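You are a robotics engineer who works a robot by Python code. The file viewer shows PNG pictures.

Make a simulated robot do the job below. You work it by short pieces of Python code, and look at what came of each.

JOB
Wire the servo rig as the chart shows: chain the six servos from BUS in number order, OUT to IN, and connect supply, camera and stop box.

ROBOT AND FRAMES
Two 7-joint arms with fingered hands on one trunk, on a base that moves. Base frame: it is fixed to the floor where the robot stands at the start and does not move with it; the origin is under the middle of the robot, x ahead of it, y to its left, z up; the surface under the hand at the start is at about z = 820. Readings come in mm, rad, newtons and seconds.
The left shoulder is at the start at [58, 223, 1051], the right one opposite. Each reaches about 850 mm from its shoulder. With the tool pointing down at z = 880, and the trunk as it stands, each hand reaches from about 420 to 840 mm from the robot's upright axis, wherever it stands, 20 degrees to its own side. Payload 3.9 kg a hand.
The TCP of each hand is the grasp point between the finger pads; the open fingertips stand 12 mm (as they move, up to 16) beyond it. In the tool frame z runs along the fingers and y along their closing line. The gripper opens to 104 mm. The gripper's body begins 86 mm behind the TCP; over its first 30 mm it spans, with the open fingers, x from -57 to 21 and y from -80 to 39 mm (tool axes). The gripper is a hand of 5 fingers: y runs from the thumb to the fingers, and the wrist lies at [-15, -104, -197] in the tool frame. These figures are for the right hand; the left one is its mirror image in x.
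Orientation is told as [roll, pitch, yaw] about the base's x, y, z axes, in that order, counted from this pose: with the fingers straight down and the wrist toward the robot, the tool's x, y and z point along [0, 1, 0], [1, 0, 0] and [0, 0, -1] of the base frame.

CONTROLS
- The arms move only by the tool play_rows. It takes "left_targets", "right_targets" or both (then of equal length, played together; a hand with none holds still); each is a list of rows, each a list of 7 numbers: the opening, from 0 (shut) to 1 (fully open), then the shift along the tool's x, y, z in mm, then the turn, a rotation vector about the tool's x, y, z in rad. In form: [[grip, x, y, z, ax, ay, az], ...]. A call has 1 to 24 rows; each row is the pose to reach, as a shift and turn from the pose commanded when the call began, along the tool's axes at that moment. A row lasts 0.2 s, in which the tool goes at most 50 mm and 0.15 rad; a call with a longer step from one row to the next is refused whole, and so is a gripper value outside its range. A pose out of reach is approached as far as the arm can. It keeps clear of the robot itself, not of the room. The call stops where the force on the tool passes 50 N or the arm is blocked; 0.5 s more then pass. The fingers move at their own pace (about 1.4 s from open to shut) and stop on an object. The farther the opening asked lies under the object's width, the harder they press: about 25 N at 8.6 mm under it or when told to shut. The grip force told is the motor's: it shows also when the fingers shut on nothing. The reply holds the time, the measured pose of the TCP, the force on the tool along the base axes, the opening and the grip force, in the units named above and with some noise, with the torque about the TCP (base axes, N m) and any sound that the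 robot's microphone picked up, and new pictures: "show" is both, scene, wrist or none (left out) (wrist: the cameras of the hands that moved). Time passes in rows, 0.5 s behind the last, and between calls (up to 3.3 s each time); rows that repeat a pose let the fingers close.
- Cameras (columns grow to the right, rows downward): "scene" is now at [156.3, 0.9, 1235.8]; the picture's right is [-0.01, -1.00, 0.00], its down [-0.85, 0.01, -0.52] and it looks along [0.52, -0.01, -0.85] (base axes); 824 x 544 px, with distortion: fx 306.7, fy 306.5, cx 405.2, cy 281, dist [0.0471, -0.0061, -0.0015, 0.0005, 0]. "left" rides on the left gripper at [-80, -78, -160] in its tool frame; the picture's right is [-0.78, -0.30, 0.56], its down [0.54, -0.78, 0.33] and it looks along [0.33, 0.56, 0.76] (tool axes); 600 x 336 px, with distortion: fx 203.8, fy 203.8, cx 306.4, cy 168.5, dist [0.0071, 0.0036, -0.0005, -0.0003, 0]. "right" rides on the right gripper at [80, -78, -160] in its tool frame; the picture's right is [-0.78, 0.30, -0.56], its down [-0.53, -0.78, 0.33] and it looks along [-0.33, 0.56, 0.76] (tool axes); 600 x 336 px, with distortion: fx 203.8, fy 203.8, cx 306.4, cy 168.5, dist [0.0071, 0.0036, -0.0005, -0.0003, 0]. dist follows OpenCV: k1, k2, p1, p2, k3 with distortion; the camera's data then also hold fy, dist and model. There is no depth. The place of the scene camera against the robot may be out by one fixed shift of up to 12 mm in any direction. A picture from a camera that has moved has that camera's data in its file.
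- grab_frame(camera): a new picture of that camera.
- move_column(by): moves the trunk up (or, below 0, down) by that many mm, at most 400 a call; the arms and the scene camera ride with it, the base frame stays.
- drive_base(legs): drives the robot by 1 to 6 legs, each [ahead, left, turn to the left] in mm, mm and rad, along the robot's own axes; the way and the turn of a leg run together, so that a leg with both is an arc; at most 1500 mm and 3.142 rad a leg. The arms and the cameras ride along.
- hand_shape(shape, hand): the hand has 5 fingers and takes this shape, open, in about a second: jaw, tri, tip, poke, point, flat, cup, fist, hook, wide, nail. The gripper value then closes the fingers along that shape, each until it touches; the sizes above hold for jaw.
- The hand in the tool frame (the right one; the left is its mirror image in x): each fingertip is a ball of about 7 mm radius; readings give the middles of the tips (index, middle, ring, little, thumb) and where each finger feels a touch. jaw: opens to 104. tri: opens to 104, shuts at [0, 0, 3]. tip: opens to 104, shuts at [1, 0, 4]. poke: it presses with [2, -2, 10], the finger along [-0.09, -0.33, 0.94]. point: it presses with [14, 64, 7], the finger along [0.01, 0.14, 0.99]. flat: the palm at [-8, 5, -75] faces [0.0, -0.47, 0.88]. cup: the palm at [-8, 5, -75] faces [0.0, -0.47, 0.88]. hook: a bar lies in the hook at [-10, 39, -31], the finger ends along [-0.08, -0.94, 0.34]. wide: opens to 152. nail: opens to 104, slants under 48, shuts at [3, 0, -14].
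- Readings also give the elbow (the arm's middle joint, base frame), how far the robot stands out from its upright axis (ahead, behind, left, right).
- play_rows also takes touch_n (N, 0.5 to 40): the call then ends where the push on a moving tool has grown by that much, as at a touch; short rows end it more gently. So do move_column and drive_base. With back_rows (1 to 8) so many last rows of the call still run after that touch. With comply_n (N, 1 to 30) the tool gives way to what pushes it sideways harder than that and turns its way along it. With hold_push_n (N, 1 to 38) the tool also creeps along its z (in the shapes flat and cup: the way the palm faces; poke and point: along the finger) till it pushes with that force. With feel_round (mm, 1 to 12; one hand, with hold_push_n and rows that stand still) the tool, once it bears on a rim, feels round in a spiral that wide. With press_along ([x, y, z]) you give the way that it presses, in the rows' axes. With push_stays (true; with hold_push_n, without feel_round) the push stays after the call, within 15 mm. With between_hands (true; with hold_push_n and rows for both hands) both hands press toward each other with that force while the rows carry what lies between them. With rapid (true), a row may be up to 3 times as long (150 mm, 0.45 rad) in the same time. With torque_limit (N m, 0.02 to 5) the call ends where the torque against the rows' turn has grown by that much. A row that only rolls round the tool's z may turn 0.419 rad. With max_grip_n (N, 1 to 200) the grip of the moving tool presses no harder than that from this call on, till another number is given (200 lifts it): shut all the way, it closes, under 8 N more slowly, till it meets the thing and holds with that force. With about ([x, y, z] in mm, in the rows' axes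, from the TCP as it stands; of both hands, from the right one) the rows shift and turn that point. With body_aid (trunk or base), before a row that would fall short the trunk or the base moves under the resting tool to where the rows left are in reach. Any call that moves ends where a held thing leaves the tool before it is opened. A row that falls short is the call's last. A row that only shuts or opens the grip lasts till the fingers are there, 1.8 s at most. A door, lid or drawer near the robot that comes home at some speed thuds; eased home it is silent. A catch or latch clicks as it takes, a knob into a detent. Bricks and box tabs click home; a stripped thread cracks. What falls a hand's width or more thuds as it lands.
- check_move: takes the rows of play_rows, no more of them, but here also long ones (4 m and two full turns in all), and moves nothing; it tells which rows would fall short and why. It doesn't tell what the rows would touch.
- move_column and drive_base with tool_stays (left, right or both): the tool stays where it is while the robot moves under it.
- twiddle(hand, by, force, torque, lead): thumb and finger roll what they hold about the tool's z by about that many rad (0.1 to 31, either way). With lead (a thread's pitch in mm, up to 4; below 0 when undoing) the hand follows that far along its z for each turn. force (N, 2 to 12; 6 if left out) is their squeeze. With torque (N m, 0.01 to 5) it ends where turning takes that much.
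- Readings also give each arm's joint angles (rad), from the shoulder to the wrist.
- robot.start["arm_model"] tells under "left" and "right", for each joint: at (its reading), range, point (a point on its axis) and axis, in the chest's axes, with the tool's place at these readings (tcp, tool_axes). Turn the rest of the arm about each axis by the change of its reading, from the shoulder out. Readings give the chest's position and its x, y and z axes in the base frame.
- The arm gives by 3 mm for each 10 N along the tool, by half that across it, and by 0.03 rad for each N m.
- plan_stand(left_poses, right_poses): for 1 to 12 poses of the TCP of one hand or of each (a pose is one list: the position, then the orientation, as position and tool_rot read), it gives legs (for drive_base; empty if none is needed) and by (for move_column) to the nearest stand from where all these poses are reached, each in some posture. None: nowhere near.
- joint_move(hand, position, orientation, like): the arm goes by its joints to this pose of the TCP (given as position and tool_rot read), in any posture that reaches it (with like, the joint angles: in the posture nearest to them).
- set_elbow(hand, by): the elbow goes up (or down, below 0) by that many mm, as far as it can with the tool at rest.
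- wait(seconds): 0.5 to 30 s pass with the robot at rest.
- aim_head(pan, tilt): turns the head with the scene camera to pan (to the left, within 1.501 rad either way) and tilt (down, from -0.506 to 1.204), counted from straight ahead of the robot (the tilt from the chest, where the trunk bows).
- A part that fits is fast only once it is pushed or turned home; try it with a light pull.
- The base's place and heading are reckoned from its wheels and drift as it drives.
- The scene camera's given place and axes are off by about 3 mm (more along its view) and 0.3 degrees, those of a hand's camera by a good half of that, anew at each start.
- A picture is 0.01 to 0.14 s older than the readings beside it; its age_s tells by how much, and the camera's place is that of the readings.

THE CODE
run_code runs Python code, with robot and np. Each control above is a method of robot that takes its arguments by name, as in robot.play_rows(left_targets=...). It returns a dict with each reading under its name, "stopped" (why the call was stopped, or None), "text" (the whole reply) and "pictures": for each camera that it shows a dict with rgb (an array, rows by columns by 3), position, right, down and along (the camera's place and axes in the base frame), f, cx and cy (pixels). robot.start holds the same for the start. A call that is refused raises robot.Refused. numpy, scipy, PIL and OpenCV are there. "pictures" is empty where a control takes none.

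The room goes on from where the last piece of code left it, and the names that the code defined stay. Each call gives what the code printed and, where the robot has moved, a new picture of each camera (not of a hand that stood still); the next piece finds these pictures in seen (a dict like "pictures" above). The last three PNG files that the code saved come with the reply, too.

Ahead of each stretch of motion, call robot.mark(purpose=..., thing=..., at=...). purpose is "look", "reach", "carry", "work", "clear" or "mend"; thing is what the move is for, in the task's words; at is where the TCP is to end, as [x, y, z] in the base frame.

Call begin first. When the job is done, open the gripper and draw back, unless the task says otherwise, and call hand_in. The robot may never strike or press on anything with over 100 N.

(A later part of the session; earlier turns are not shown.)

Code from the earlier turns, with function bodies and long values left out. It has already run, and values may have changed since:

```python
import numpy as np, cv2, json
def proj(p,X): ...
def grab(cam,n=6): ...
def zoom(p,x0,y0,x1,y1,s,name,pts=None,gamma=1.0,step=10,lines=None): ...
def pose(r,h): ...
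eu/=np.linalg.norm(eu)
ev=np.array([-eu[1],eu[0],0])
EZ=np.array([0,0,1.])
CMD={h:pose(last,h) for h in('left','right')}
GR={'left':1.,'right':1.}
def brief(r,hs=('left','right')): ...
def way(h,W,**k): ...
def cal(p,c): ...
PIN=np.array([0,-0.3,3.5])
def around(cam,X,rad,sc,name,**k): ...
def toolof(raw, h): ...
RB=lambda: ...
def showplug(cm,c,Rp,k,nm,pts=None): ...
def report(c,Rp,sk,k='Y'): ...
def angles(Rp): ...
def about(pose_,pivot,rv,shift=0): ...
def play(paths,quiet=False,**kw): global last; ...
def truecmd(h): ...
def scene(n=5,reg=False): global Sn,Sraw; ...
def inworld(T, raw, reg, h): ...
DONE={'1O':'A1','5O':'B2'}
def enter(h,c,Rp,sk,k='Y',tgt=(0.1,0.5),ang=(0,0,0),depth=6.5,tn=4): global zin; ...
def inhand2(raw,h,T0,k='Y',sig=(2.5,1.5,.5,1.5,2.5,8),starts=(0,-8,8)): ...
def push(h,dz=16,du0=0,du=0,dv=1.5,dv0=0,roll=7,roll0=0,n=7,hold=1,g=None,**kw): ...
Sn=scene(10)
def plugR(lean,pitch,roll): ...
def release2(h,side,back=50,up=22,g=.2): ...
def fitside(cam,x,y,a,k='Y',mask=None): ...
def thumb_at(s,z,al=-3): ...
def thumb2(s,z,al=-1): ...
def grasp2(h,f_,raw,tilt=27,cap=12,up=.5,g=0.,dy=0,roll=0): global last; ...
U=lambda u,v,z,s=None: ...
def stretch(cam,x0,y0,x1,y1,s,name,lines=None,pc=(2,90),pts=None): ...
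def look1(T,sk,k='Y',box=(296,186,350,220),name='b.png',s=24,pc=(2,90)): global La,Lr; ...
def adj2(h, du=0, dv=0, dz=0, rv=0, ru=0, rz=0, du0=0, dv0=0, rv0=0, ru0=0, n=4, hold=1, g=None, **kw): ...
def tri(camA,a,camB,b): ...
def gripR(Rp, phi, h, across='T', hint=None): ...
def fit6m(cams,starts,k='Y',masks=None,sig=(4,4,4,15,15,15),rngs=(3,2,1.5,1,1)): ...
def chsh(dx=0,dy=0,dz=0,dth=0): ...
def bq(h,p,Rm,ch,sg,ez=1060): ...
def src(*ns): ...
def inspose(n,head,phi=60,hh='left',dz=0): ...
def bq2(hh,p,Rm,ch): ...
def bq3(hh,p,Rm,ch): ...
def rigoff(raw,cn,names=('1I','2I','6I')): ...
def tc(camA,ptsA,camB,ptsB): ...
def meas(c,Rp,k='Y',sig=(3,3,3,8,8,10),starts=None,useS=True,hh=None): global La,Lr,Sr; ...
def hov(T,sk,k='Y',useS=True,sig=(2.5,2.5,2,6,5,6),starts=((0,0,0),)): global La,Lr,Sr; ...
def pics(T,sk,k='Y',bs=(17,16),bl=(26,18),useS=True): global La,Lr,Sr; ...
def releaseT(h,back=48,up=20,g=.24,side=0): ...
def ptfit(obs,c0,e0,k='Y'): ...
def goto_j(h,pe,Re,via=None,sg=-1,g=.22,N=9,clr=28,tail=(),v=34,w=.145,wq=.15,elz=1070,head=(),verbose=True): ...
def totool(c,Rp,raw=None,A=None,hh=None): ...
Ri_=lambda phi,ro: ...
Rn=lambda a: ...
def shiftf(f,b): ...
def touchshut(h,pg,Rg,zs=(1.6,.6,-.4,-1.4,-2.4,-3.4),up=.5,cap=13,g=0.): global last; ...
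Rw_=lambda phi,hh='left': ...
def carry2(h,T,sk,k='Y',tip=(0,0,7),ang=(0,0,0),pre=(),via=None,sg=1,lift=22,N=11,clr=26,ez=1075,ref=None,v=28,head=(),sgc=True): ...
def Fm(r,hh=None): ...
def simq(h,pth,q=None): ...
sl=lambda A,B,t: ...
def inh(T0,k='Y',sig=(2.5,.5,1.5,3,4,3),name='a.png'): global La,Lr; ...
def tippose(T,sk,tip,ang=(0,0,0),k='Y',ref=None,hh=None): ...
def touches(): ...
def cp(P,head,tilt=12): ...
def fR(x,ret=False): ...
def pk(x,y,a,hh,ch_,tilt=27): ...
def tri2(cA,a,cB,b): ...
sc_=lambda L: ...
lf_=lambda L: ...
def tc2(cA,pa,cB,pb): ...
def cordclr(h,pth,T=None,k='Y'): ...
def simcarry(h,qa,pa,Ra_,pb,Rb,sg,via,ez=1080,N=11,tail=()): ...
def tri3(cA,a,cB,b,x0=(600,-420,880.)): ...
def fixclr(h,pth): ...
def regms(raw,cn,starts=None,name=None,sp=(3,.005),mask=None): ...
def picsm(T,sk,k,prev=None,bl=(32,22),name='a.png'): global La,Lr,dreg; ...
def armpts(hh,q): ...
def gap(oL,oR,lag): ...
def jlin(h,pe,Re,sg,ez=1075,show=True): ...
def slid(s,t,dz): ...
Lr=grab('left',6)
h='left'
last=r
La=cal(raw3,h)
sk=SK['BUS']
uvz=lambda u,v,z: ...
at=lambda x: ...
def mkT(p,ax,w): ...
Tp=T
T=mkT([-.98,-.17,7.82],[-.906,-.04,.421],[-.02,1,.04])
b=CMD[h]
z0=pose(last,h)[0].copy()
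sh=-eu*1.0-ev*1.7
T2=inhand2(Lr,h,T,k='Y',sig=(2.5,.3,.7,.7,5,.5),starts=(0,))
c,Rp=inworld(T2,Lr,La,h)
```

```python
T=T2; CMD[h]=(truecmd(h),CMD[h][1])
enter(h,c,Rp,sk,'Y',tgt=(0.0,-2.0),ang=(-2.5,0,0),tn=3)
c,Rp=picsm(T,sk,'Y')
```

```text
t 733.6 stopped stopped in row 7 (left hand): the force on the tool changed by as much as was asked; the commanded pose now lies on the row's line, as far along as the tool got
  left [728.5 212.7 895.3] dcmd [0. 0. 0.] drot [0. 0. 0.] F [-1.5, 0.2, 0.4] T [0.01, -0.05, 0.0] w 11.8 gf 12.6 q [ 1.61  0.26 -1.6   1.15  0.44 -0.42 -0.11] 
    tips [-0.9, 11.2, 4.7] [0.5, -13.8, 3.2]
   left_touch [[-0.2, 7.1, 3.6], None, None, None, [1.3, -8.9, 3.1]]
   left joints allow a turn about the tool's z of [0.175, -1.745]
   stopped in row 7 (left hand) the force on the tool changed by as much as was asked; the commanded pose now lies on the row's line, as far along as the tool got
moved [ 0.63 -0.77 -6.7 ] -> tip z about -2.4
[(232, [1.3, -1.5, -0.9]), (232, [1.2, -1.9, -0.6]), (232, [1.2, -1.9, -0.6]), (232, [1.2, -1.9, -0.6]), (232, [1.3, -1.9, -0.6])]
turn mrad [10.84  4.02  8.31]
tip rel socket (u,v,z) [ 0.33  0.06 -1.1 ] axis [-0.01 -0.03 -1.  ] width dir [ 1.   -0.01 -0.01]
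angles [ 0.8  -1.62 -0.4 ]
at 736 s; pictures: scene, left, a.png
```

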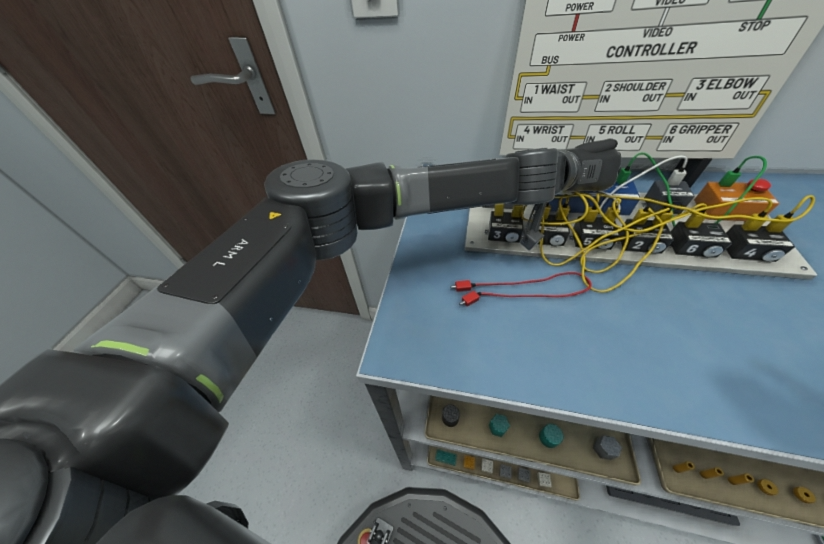

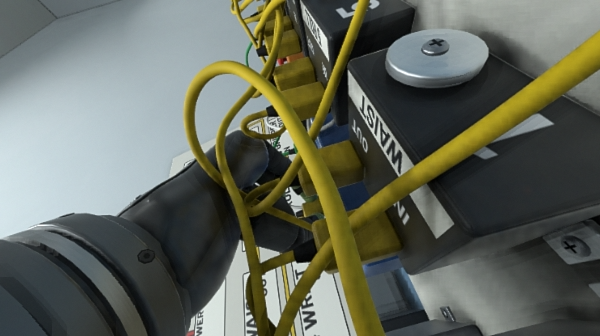

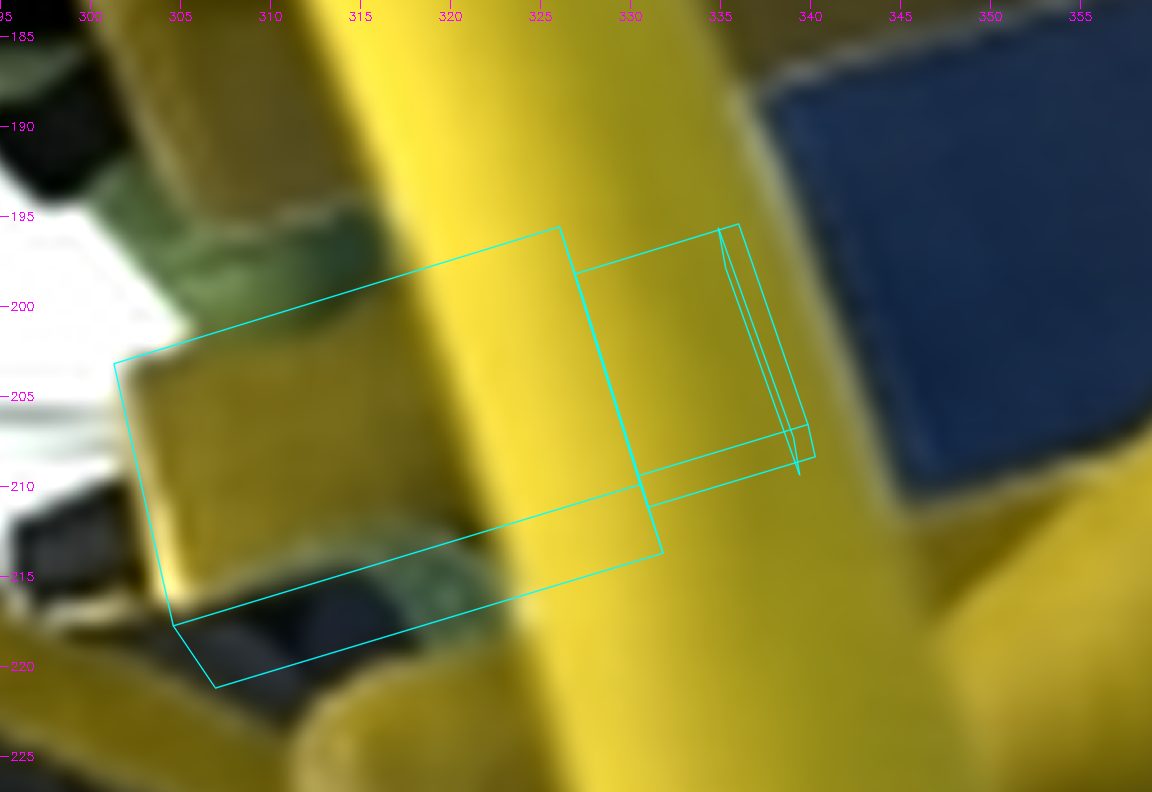

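```python
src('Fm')
print(CMD[h][0]-pose(last,h)[0], truecmd(h)-pose(last,h)[0])
r=adj2(h,dz=4.5,dv=.6,du=-.3,rv=-1,n=3,hold=2)
c,Rp=picsm(T,sk,'Y')
```

```text
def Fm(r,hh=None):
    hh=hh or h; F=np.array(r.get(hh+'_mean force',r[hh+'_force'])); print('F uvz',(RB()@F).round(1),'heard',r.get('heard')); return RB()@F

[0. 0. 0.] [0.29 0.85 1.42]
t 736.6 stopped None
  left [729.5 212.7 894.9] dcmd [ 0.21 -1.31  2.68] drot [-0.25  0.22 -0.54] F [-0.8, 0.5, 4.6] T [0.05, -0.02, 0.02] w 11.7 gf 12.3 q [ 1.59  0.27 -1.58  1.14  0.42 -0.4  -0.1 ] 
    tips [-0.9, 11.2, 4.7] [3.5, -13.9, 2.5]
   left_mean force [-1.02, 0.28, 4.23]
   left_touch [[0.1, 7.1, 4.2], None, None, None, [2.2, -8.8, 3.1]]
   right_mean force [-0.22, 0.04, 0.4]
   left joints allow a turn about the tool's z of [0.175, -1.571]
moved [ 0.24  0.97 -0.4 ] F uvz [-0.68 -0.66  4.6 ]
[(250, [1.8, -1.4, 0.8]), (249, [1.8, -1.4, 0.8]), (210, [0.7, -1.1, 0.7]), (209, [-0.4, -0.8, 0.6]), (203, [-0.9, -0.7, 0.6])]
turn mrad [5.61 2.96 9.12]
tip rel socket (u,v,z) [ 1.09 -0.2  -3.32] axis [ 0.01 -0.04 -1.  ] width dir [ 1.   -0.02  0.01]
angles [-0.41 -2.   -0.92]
at 737 s; pictures: scene, a.png
```

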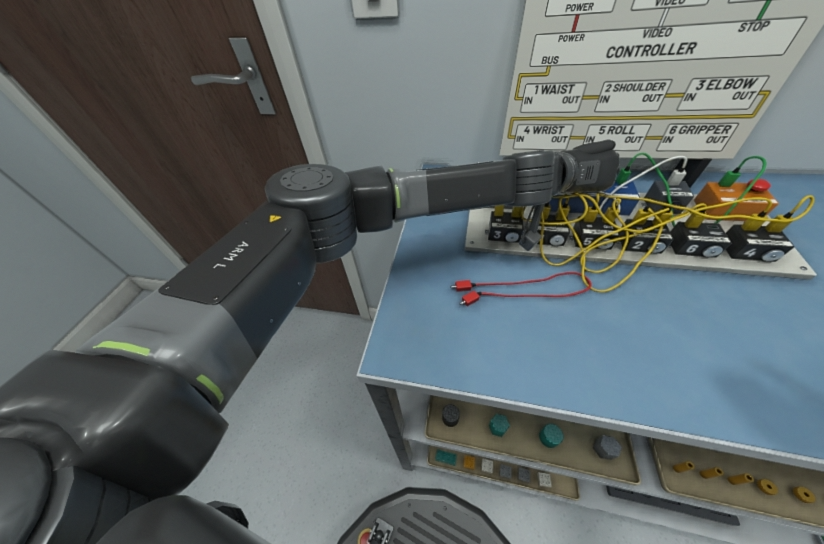

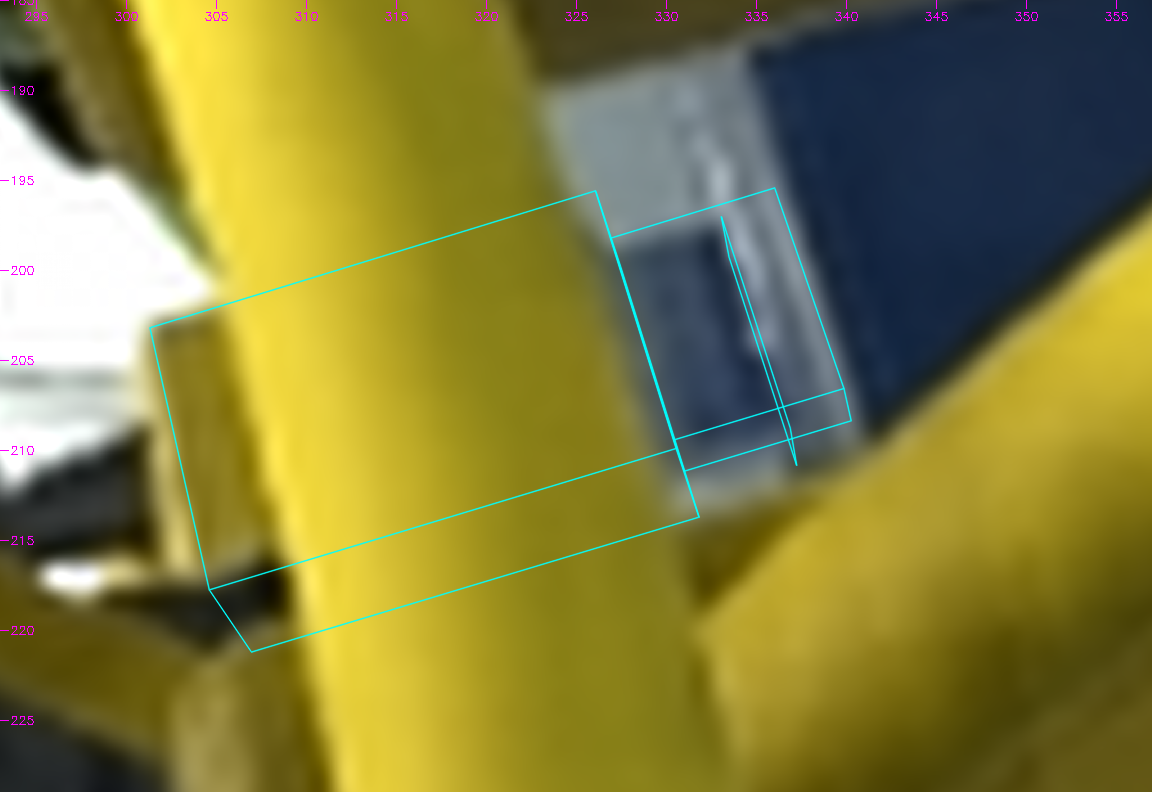

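```python
z0=pose(last,h)[0].copy()
r=push(h,dz=14,du=-1.2,dv=1.8,roll=3,hold=2); Fm(r); print('moved',RB()@(pose(r,h)[0]-z0))
c,Rp=picsm(T,sk,'Y')
```

```text
t 738.8 stopped None
  left [728.6 211.2 887.2] dcmd [-2.24 -4.84  9.17] drot [-0.4  -0.11 -0.61] F [-2.1, -2.5, 13.7] T [0.06, 0.2, 0.04] w 11.9 gf 12.0 q [ 1.52  0.27 -1.5   1.13  0.32 -0.36 -0.06] 
    tips [-1.2, 13.6, 4.1] [6.9, -10.5, 1.3]
   left_mean force [-2.57, -1.89, 14.01]
   left_touch [[0.3, 8.6, 2.6], None, None, None, [6.3, -7.2, 2.1]]
   right_mean force [0.19, -0.22, 0.09]
   left joints allow a turn about the tool's z of [0.349, -0.873]
F uvz [ 1.2 -2.9 14. ] heard None
moved [ 1.24 -1.23 -7.7 ]
[(174, [1.3, -1.2, -0.7]), (172, [1.3, -1.2, -0.7]), (172, [-0.2, -0.5, -0.7]), (172, [1.3, -1.2, -0.7]), (168, [-1.7, 2.3, -1.0])]
turn mrad [ 3.19 -0.2  18.04]
tip rel socket (u,v,z) [  2.38   0.83 -11.54] axis [ 0.07 -0.03 -1.  ] width dir [ 1.   -0.01  0.07]
angles [-3.9  -1.95 -0.53]
at 739 s; pictures: scene, left, a.png
```

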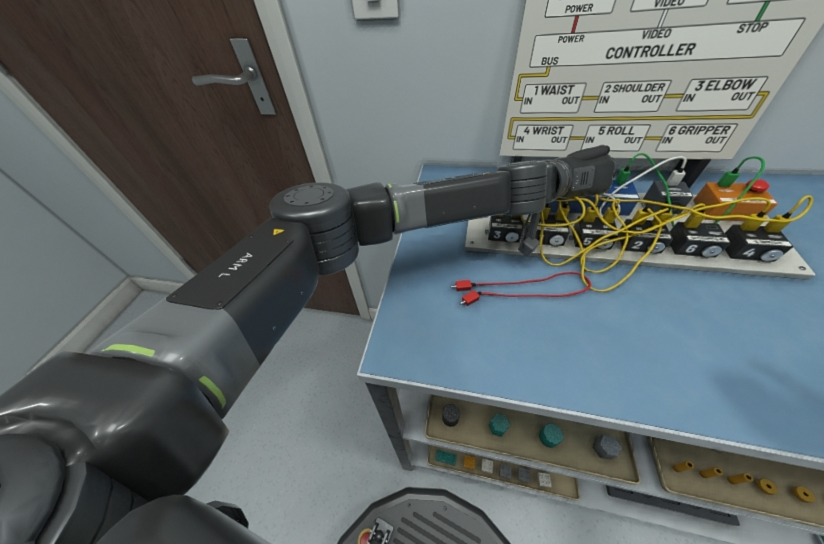

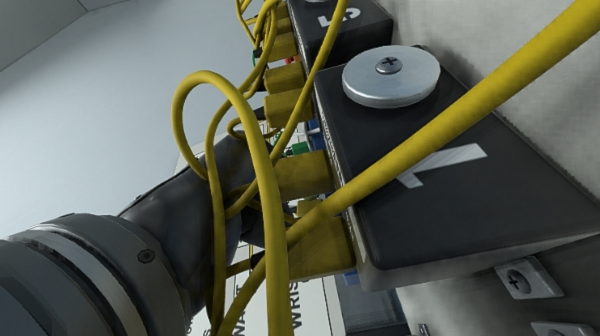

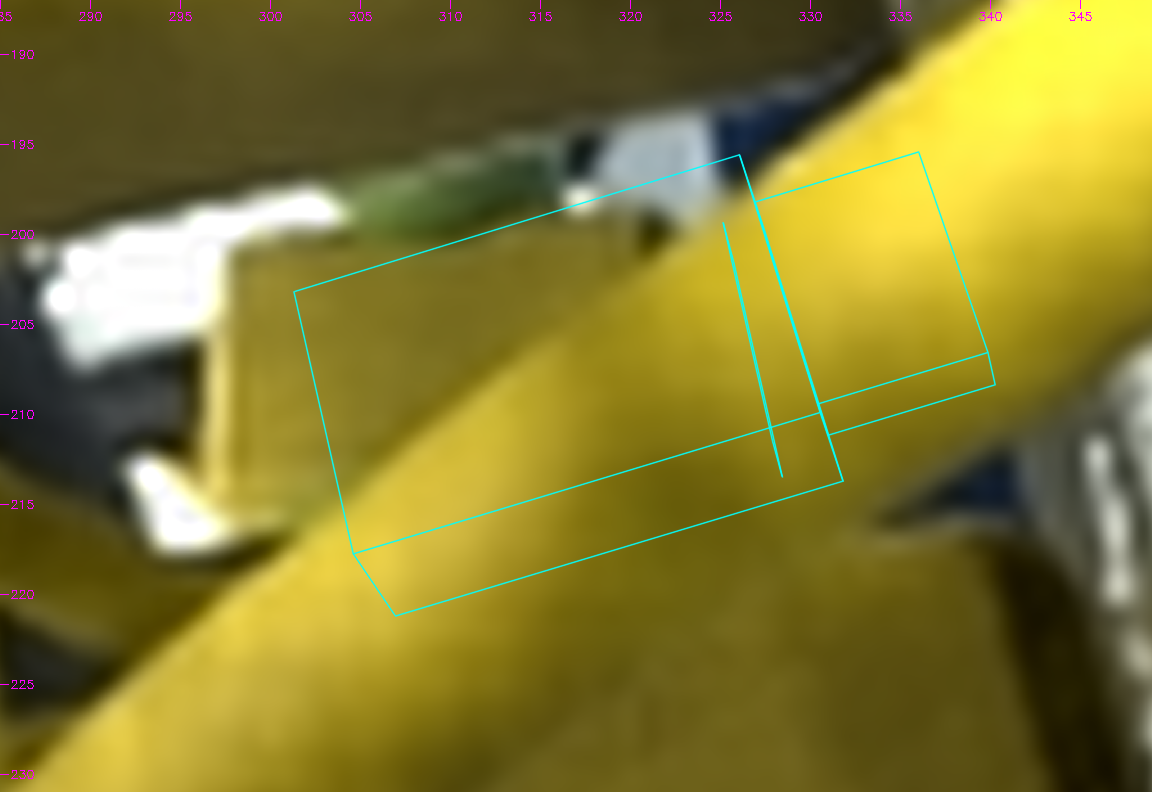

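```python
r=adj2(h,du=-3.6,dz=0,dv=0,n=4,hold=2); Fm(r)
c,Rp=picsm(T,sk,'Y')
```

```text
t 740.1 stopped None
  left [728.7 213.2 886.1] dcmd [-1.25 -6.25  8.16] drot [-0.4  -0.11 -0.73] F [0.0, -4.8, 12.5] T [0.0, 0.07, 0.02] w 11.6 gf 12.2 q [ 1.52  0.28 -1.5   1.15  0.31 -0.36 -0.06] 
    tips [0.3, 13.7, 3.9] [6.6, -10.3, 0.7]
   left_mean force [-0.71, -5.14, 12.53]
   left_touch [[1.4, 10.2, 4.5], None, None, None, [5.2, -5.5, 1.8]]
   right_mean force [-0.33, -0.39, -0.13]
   left joints allow a turn about the tool's z of [0.349, -0.873]
moved [-1.92  0.58 -1.1 ] F uvz [ 4.66 -1.15 12.5 ]
F uvz [ 4.8 -1.9 12.5] heard None
[(175, [2.0, -1.4, 0.2]), (173, [0.5, 0.7, -0.1]), (161, [2.0, 0.4, -0.1]), (161, [-1.6, 0.8, -0.1]), (161, [-2.2, 0.8, -0.0])]
turn mrad [-1.69 -0.51  2.79]
tip rel socket (u,v,z) [  1.68  -2.25 -12.01] axis [ 0.07 -0.04 -1.  ] width dir [ 1.   -0.02  0.07]
angles [-3.94 -2.21 -1.36]
at 740 s; pictures: scene, a.png
```

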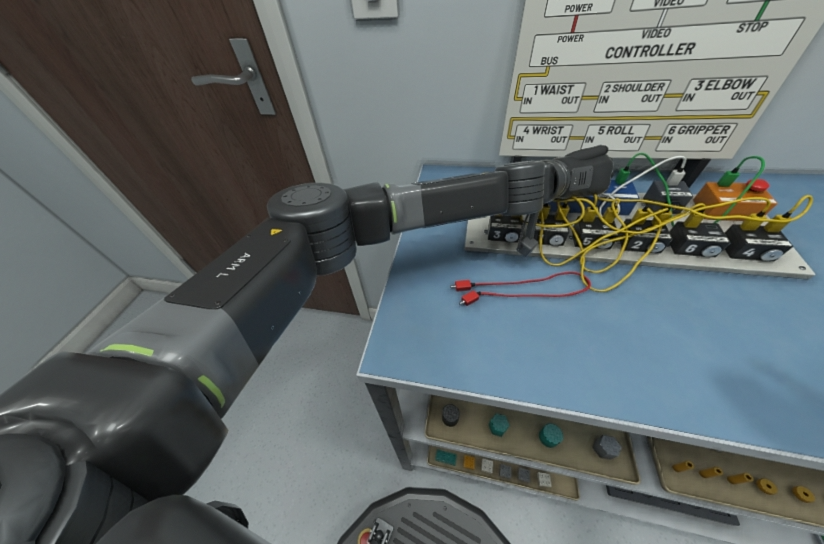

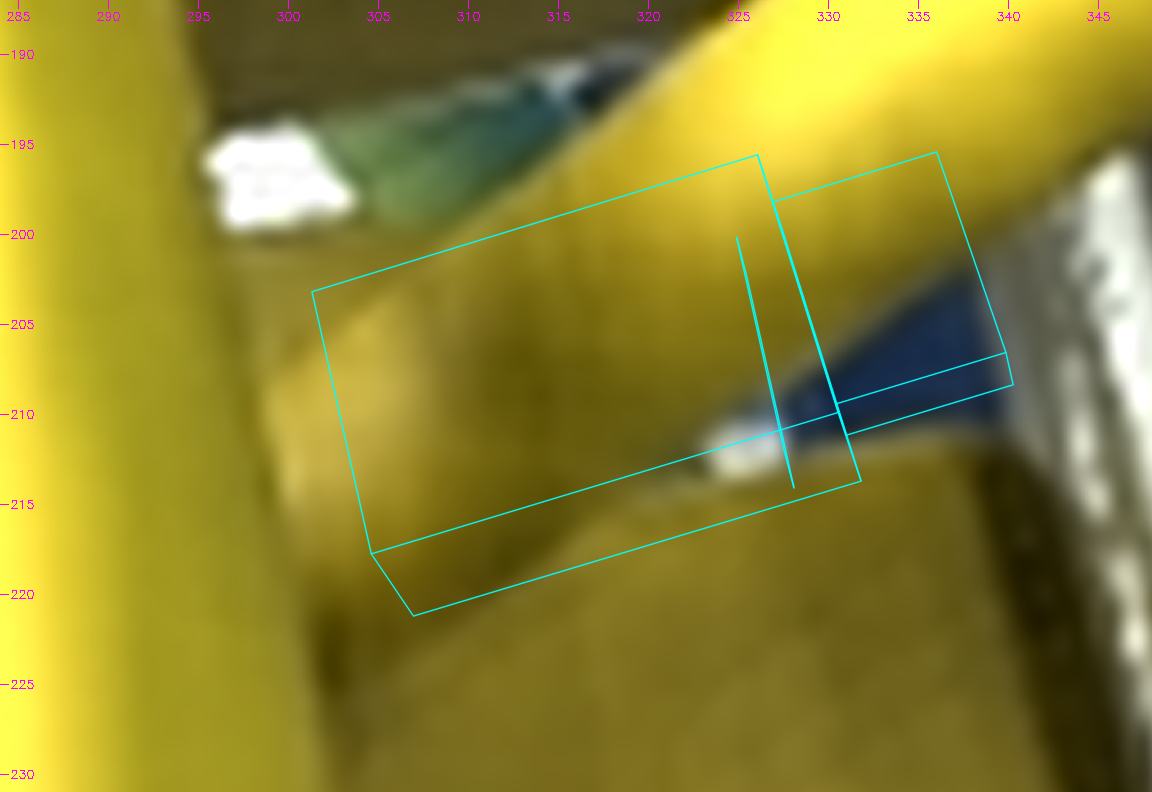

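```python
pt,Rt=pose(last,h); ft=np.array(last['left_fingertips']); mid=(ft[0]+ft[4])/2
print('pinch uvz (reading)',RB()@(pt+Rt@mid-sk),'tips line',RB()@Rt@(ft[0]-ft[4])/np.linalg.norm(ft[0]-ft[4]))
p2,R2=toolof(Lr,h); c_,Rp_=inworld((mid+[0,1.3,0],np.eye(3)),Lr,La,h); print('pinch by registration',RB()@(c_-sk))
Wn=[]
for i in range(6):
    r=robot.grab_frame(camera='left'); 
    if 'left_force' in r: Wn.append(np.r_[RB()@np.array(r['left_force']),RB()@np.array(r['left_ft_torque'])])
print(np.mean(Wn,0).round(3) if Wn else r.keys())
Lr=grab('left',12); La=cal(Lr,'left'); zoom(La,270,170,360,240,12,'a.png',gamma=.7)
scene(8); around(Sn,sk,40,11,'b.png',gamma=.7)
Rr=grab('right',12); Ra=cal(Rr,'right'); around(Ra,sk+EZ*12,18,24,'c.png',gamma=.7,lines=[proj(Ra,[sk,sk+EZ*25])])
```

```text
pinch uvz (reading) [ 0.06 -3.15 15.3 ] tips line [ 0.99 -0.04 -0.13]
pinch by registration [ 2.48 -4.41 16.31]
dict_keys(['stopped', 'text', 'taken', 'pictures'])
at 740 s; pictures: a.png, b.png, c.png
```

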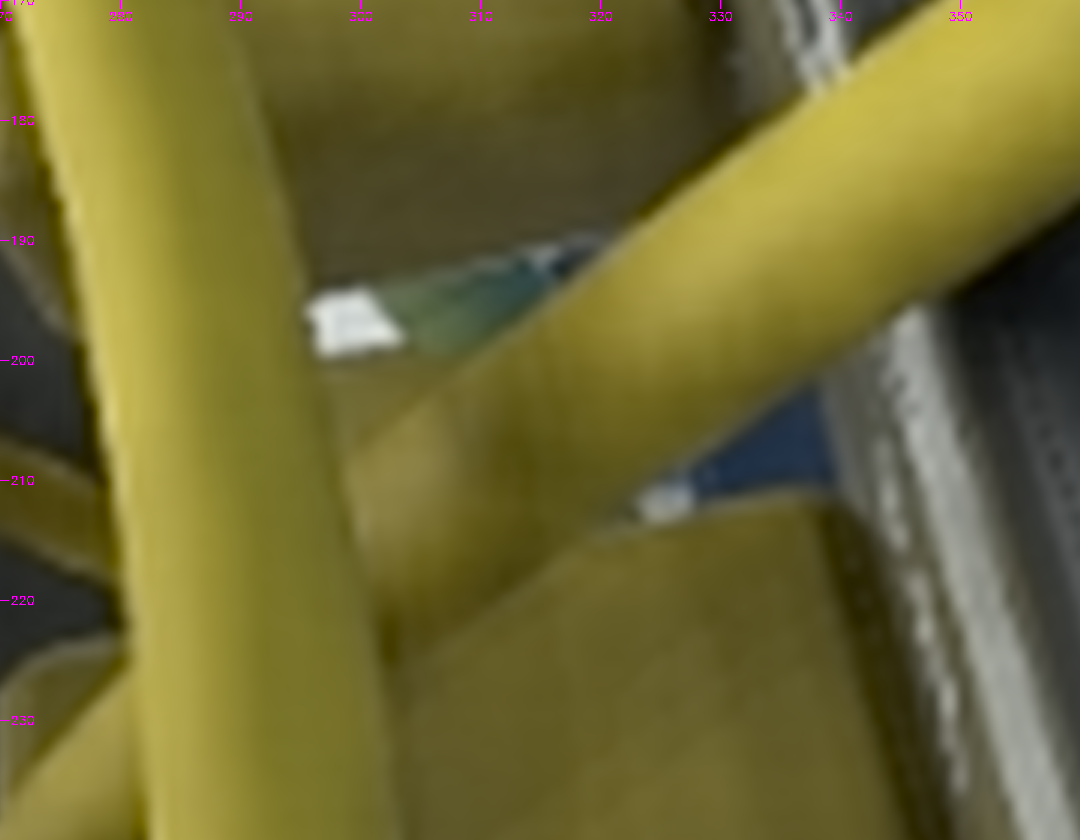

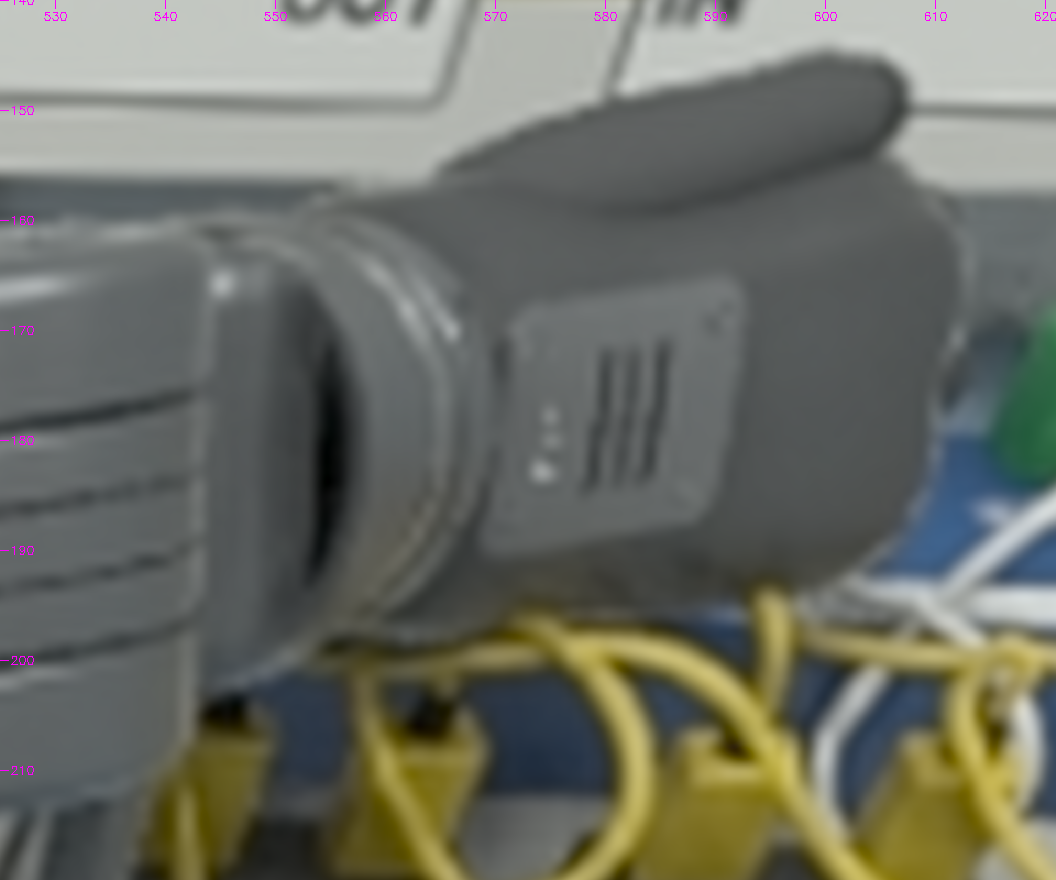

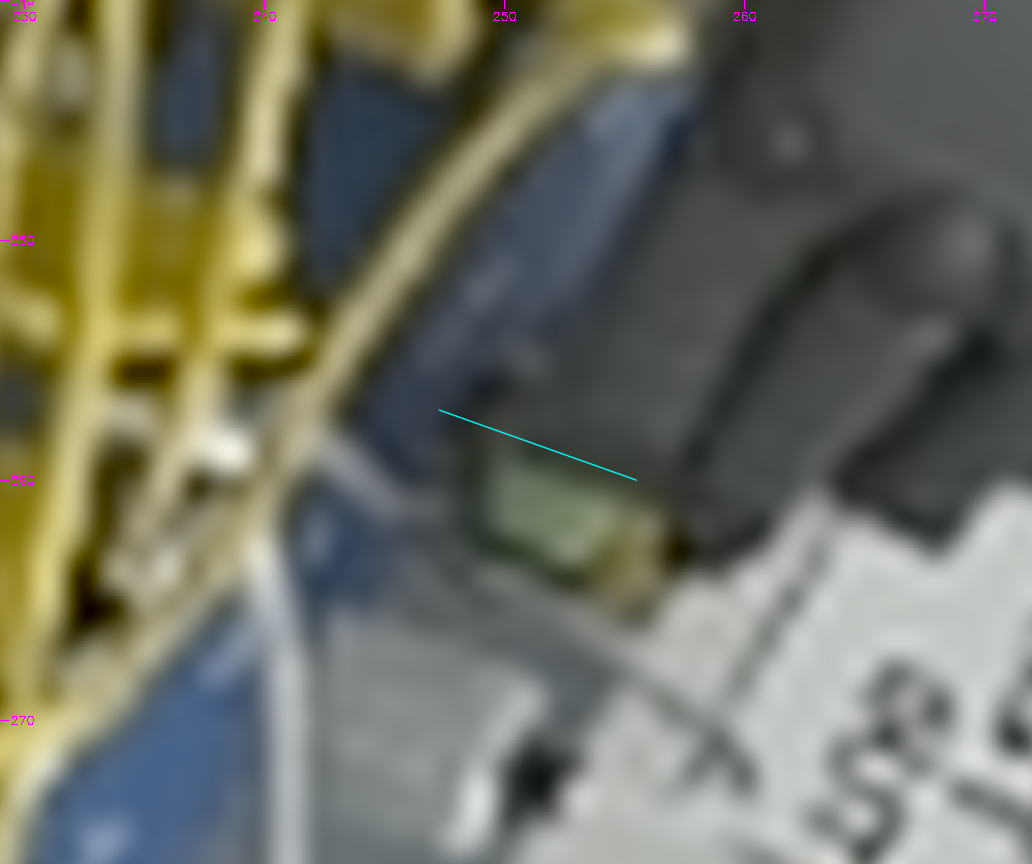

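```python
r=adj2(h,du=1.0,dz=-6.5,dv=-.8,rv=-2.5,n=4,hold=2); Fm(r)
c,Rp=picsm(T,sk,'Y')
pt,Rt=pose(last,h); ft=np.array(last['left_fingertips']); mid=(ft[0]+ft[4])/2
print('pinch uvz (reading)',RB()@(pt+Rt@mid-sk),'tips line',RB()@Rt@(ft[0]-ft[4])/np.linalg.norm(ft[0]-ft[4]))
```

```text
t 741.4 stopped None
  left [728.4 215.  888.5] dcmd [-1.09 -2.88  4.16] drot [-0.12  0.1  -0.45] F [-2.3, -2.3, 5.7] T [0.0, 0.03, 0.07] w 11.8 gf 12.1 q [ 1.49  0.29 -1.46  1.16  0.28 -0.36 -0.04] 
    tips [0.3, 13.7, 3.9] [4.8, -11.8, 2.0]
   left_mean force [-1.67, -1.96, 5.99]
   left_touch [[-0.5, 9.5, 3.7], None, None, None, [3.6, -6.9, 2.1]]
   right_mean force [-0.1, 0.0, -0.27]
   left joints allow a turn about the tool's z of [0.349, -0.873]
moved [-1.82  0.14  2.4 ] F uvz [ 1.68 -2.78  5.7 ]
F uvz [ 1.5 -2.1  6. ] heard None
[(163, [-0.2, 1.5, -1.1]), (157, [-2.1, 0.4, -1.0]), (157, [-2.1, 0.4, -1.0]), (157, [3.6, -0.5, -1.0]), (156, [2.1, -0.3, -1.0])]
turn mrad [  1.4   -2.97 -27.76]
tip rel socket (u,v,z) [  3.97  -1.16 -10.03] axis [ 0.1  -0.04 -0.99] width dir [ 0.99 -0.05  0.11]
angles [-6.03 -2.48 -2.94]
pinch uvz (reading) [-2.39 -2.76 16.54] tips line [ 1.   -0.05 -0.  ]
at 741 s; pictures: scene, a.png
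```

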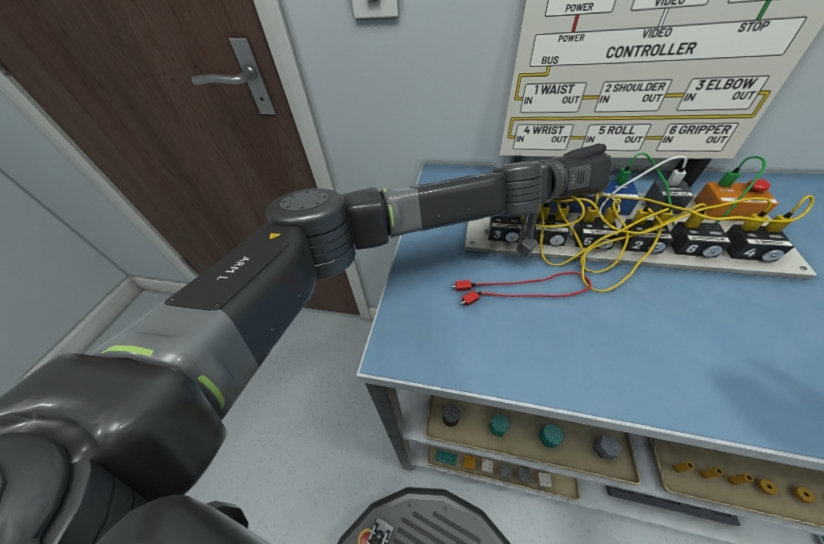

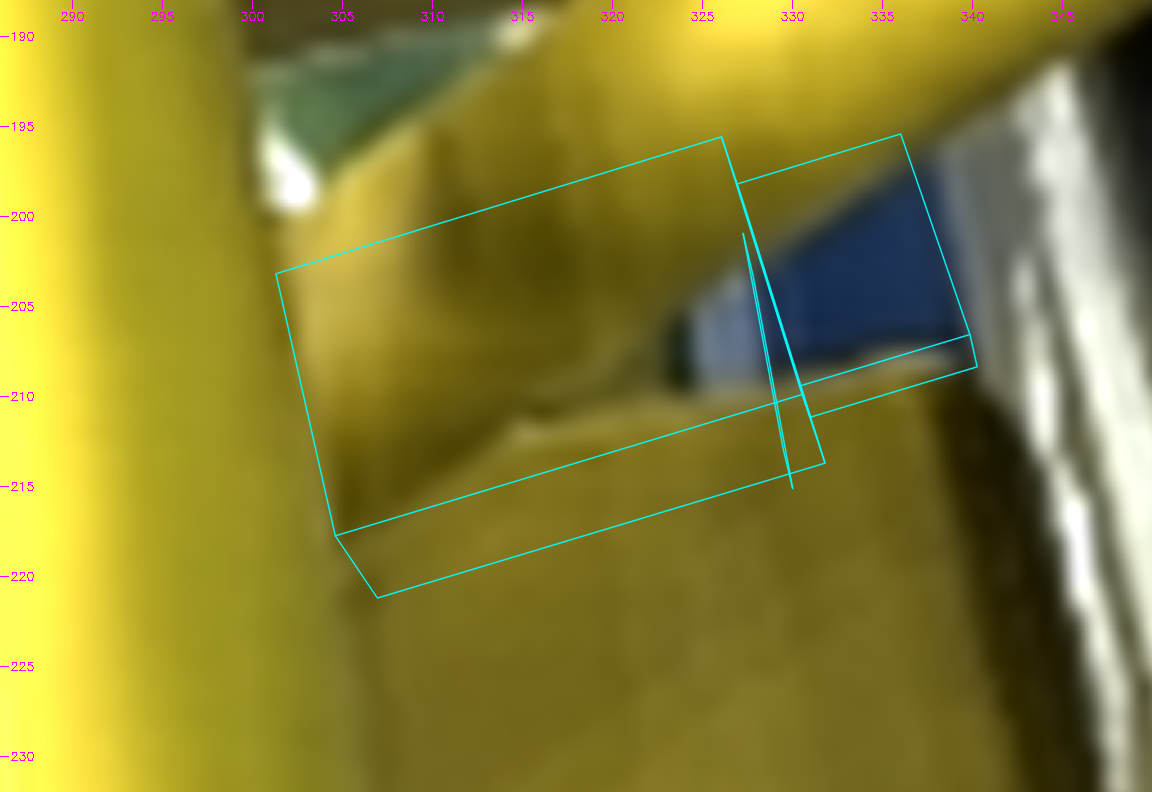

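```python
r=adj2(h,du=-2.2,dz=9.5,dv=.5,rv=-2.5,n=5,hold=2); Fm(r)
c,Rp=picsm(T,sk,'Y')
pt,Rt=pose(last,h); ft=np.array(last['left_fingertips']); mid=(ft[0]+ft[4])/2
print('pinch uvz (reading)',RB()@(pt+Rt@mid-sk),'tips line',RB()@Rt@(ft[0]-ft[4])/np.linalg.norm(ft[0]-ft[4]))
```

```text
t 742.9 stopped None
  left [727.5 216.7 884. ] dcmd [-2.16 -3.53  9.04] drot [-0.26  0.11 -0.79] F [-1.7, -1.1, 14.1] T [0.01, 0.37, -0.09] w 11.4 gf 12.1 q [ 1.44  0.29 -1.4   1.15  0.22 -0.33 -0.02] 
    tips [0.3, 13.7, 3.9] [5.2, -10.7, 0.5]
   left_mean force [-1.33, -1.93, 14.98]
   left_touch [[-0.1, 10.4, 4.5], None, None, None, [3.9, -5.5, 2.1]]
   right_mean force [0.0, 0.05, -0.03]
   left joints allow a turn about the tool's z of [0.349, -0.698]
   heard snap
moved [-1.87 -0.47 -4.5 ] F uvz [ 0.66 -1.91 14.1 ]
F uvz [ 1.6 -1.8 15. ] heard snap
[(115, [0.1, -0.4, 1.2]), (115, [0.1, -0.4, 1.3]), (113, [-0.8, 0.0, 0.6]), (58, [-1.5, 0.9, 0.2]), (55, [-0.5, 2.3, 1.4])]
turn mrad [-0.51  3.56 -0.44]
tip rel socket (u,v,z) [  1.25  -1.35 -15.23] axis [ 0.15 -0.04 -0.99] width dir [ 0.99 -0.03  0.15]
angles [-8.43 -2.62 -1.75]
pinch uvz (reading) [-3.9  -3.85 12.68] tips line [ 1.   -0.01 -0.  ]
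at 743 s; pictures: scene, left, a.png
```

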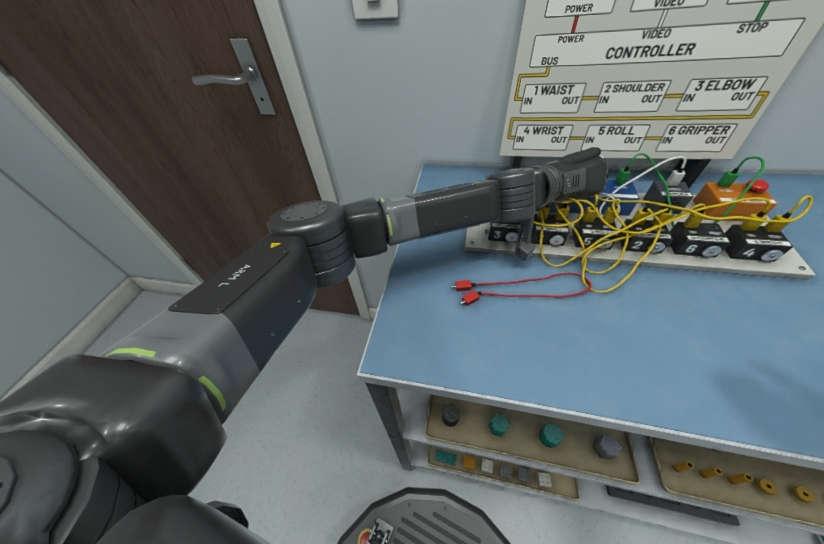

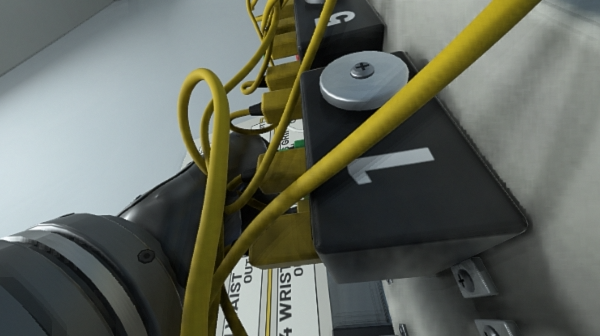

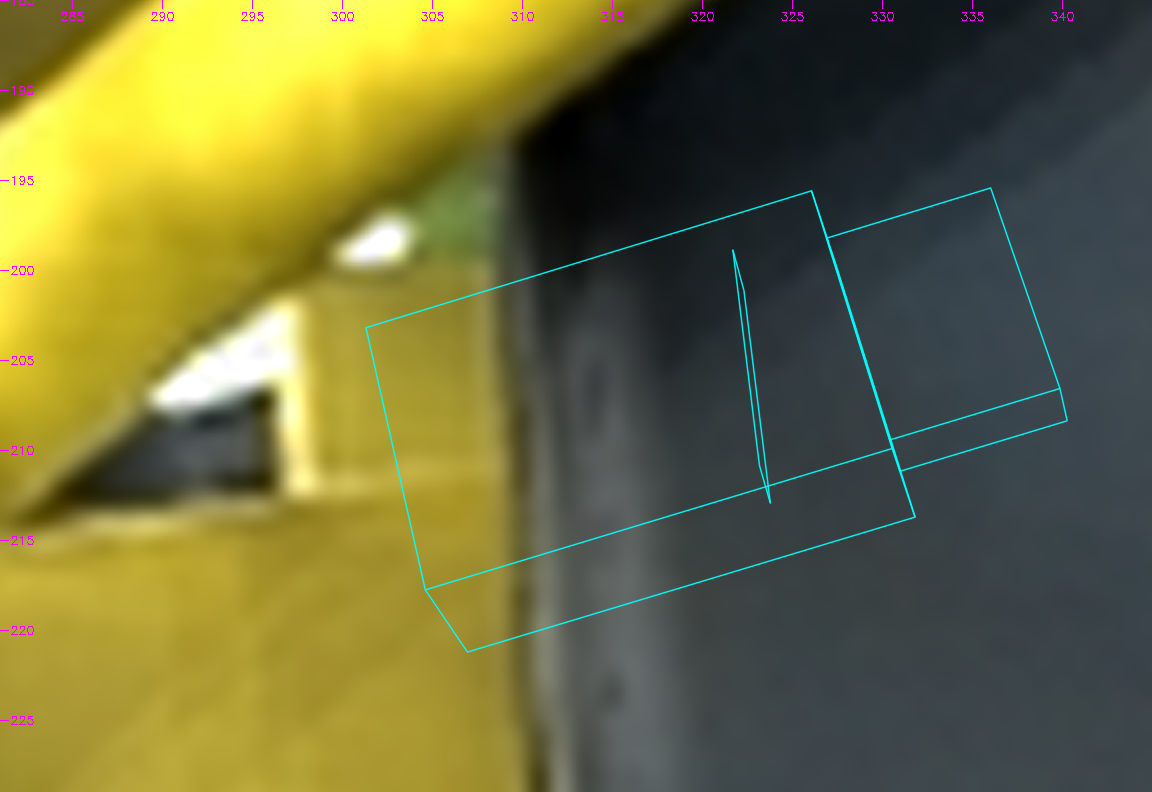

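```python
DONE.append('BUS') if isinstance(DONE,list) else print(type(DONE),DONE)
rows,end=release2(h,1.6,g=.195)
q_=rows[-1][0]; R_=rows[-1][1]; pv=q_+R_@PIN
# unroll a little while unloading so the camera lifts off the cords
rows=[(*about((p,Rm),p+Rm@PIN,ev*np.radians(a)),g) for (p,Rm,g),a in zip(rows,(1.5,3,4,4.5))]
robot.mark(purpose='clear',thing='yellow plug in BUS',at=[float(x) for x in q_-ev*55+EZ*75])
play({h:rows})
q_,R_=CMD[h]
w1=about((q_,R_),q_+R_@PIN,ev*np.radians(2),-ev*14+EZ*15); w2=about((q_,R_),q_+R_@PIN,ev*np.radians(4),-ev*48+EZ*70)
pth=way(h,[(*w1,.2),(*w2,.22)],v=14,w=.1,rnd=8)
play({h:pth},touch_n=3)
scene(5); around(Sn,sk-ev*50,75,6,'b.png',gamma=.8)
```

```text
<class 'dict'> {'1O': 'A1', '5O': 'B2', '4O': 'F1', '2I': 'A2', '6I': 'B1', '4I': 'E2', '5I': 'F2', '2O': 'D2', '1I': 'C2', '3O': 'E1', '3I': 'D1', 'stop': 'G1', 'cS': 'G2', 'cam': 'W2', 'cV': 'W1'}
t 744.2 stopped None
  left [724.2 214.1 888.4] dcmd [-0.98 -1.88  0.89] drot [-0.17  0.13 -0.47] F [0.7, -2.1, 2.1] T [0.02, 0.02, -0.01] w 20.0 gf 0.1 q [ 1.51  0.29 -1.49  1.18  0.31 -0.39 -0.06] 
    tips [0.2, 18.6, 3.5] [0.4, -18.4, 3.5]
   left joints allow a turn about the tool's z of [0.349, -1.047]
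t 748.2 stopped None
  left [678.  203.8 958.3] dcmd [-0.6  -0.61  0.79] drot [-0.09  0.06 -0.52] F [0.3, -0.3, 0.3] T [0.0, 0.0, -0.02] w 19.4 gf 0.0 q [ 1.69  0.36 -1.55  1.44  0.47 -0.62 -0.09] 
    tips [0.2, 18.6, 3.5] [-0.1, -19.1, 4.1]
   left joints allow a turn about the tool's z of [2.094, -2.269]
at 748 s; pictures: scene, left, b.png
```

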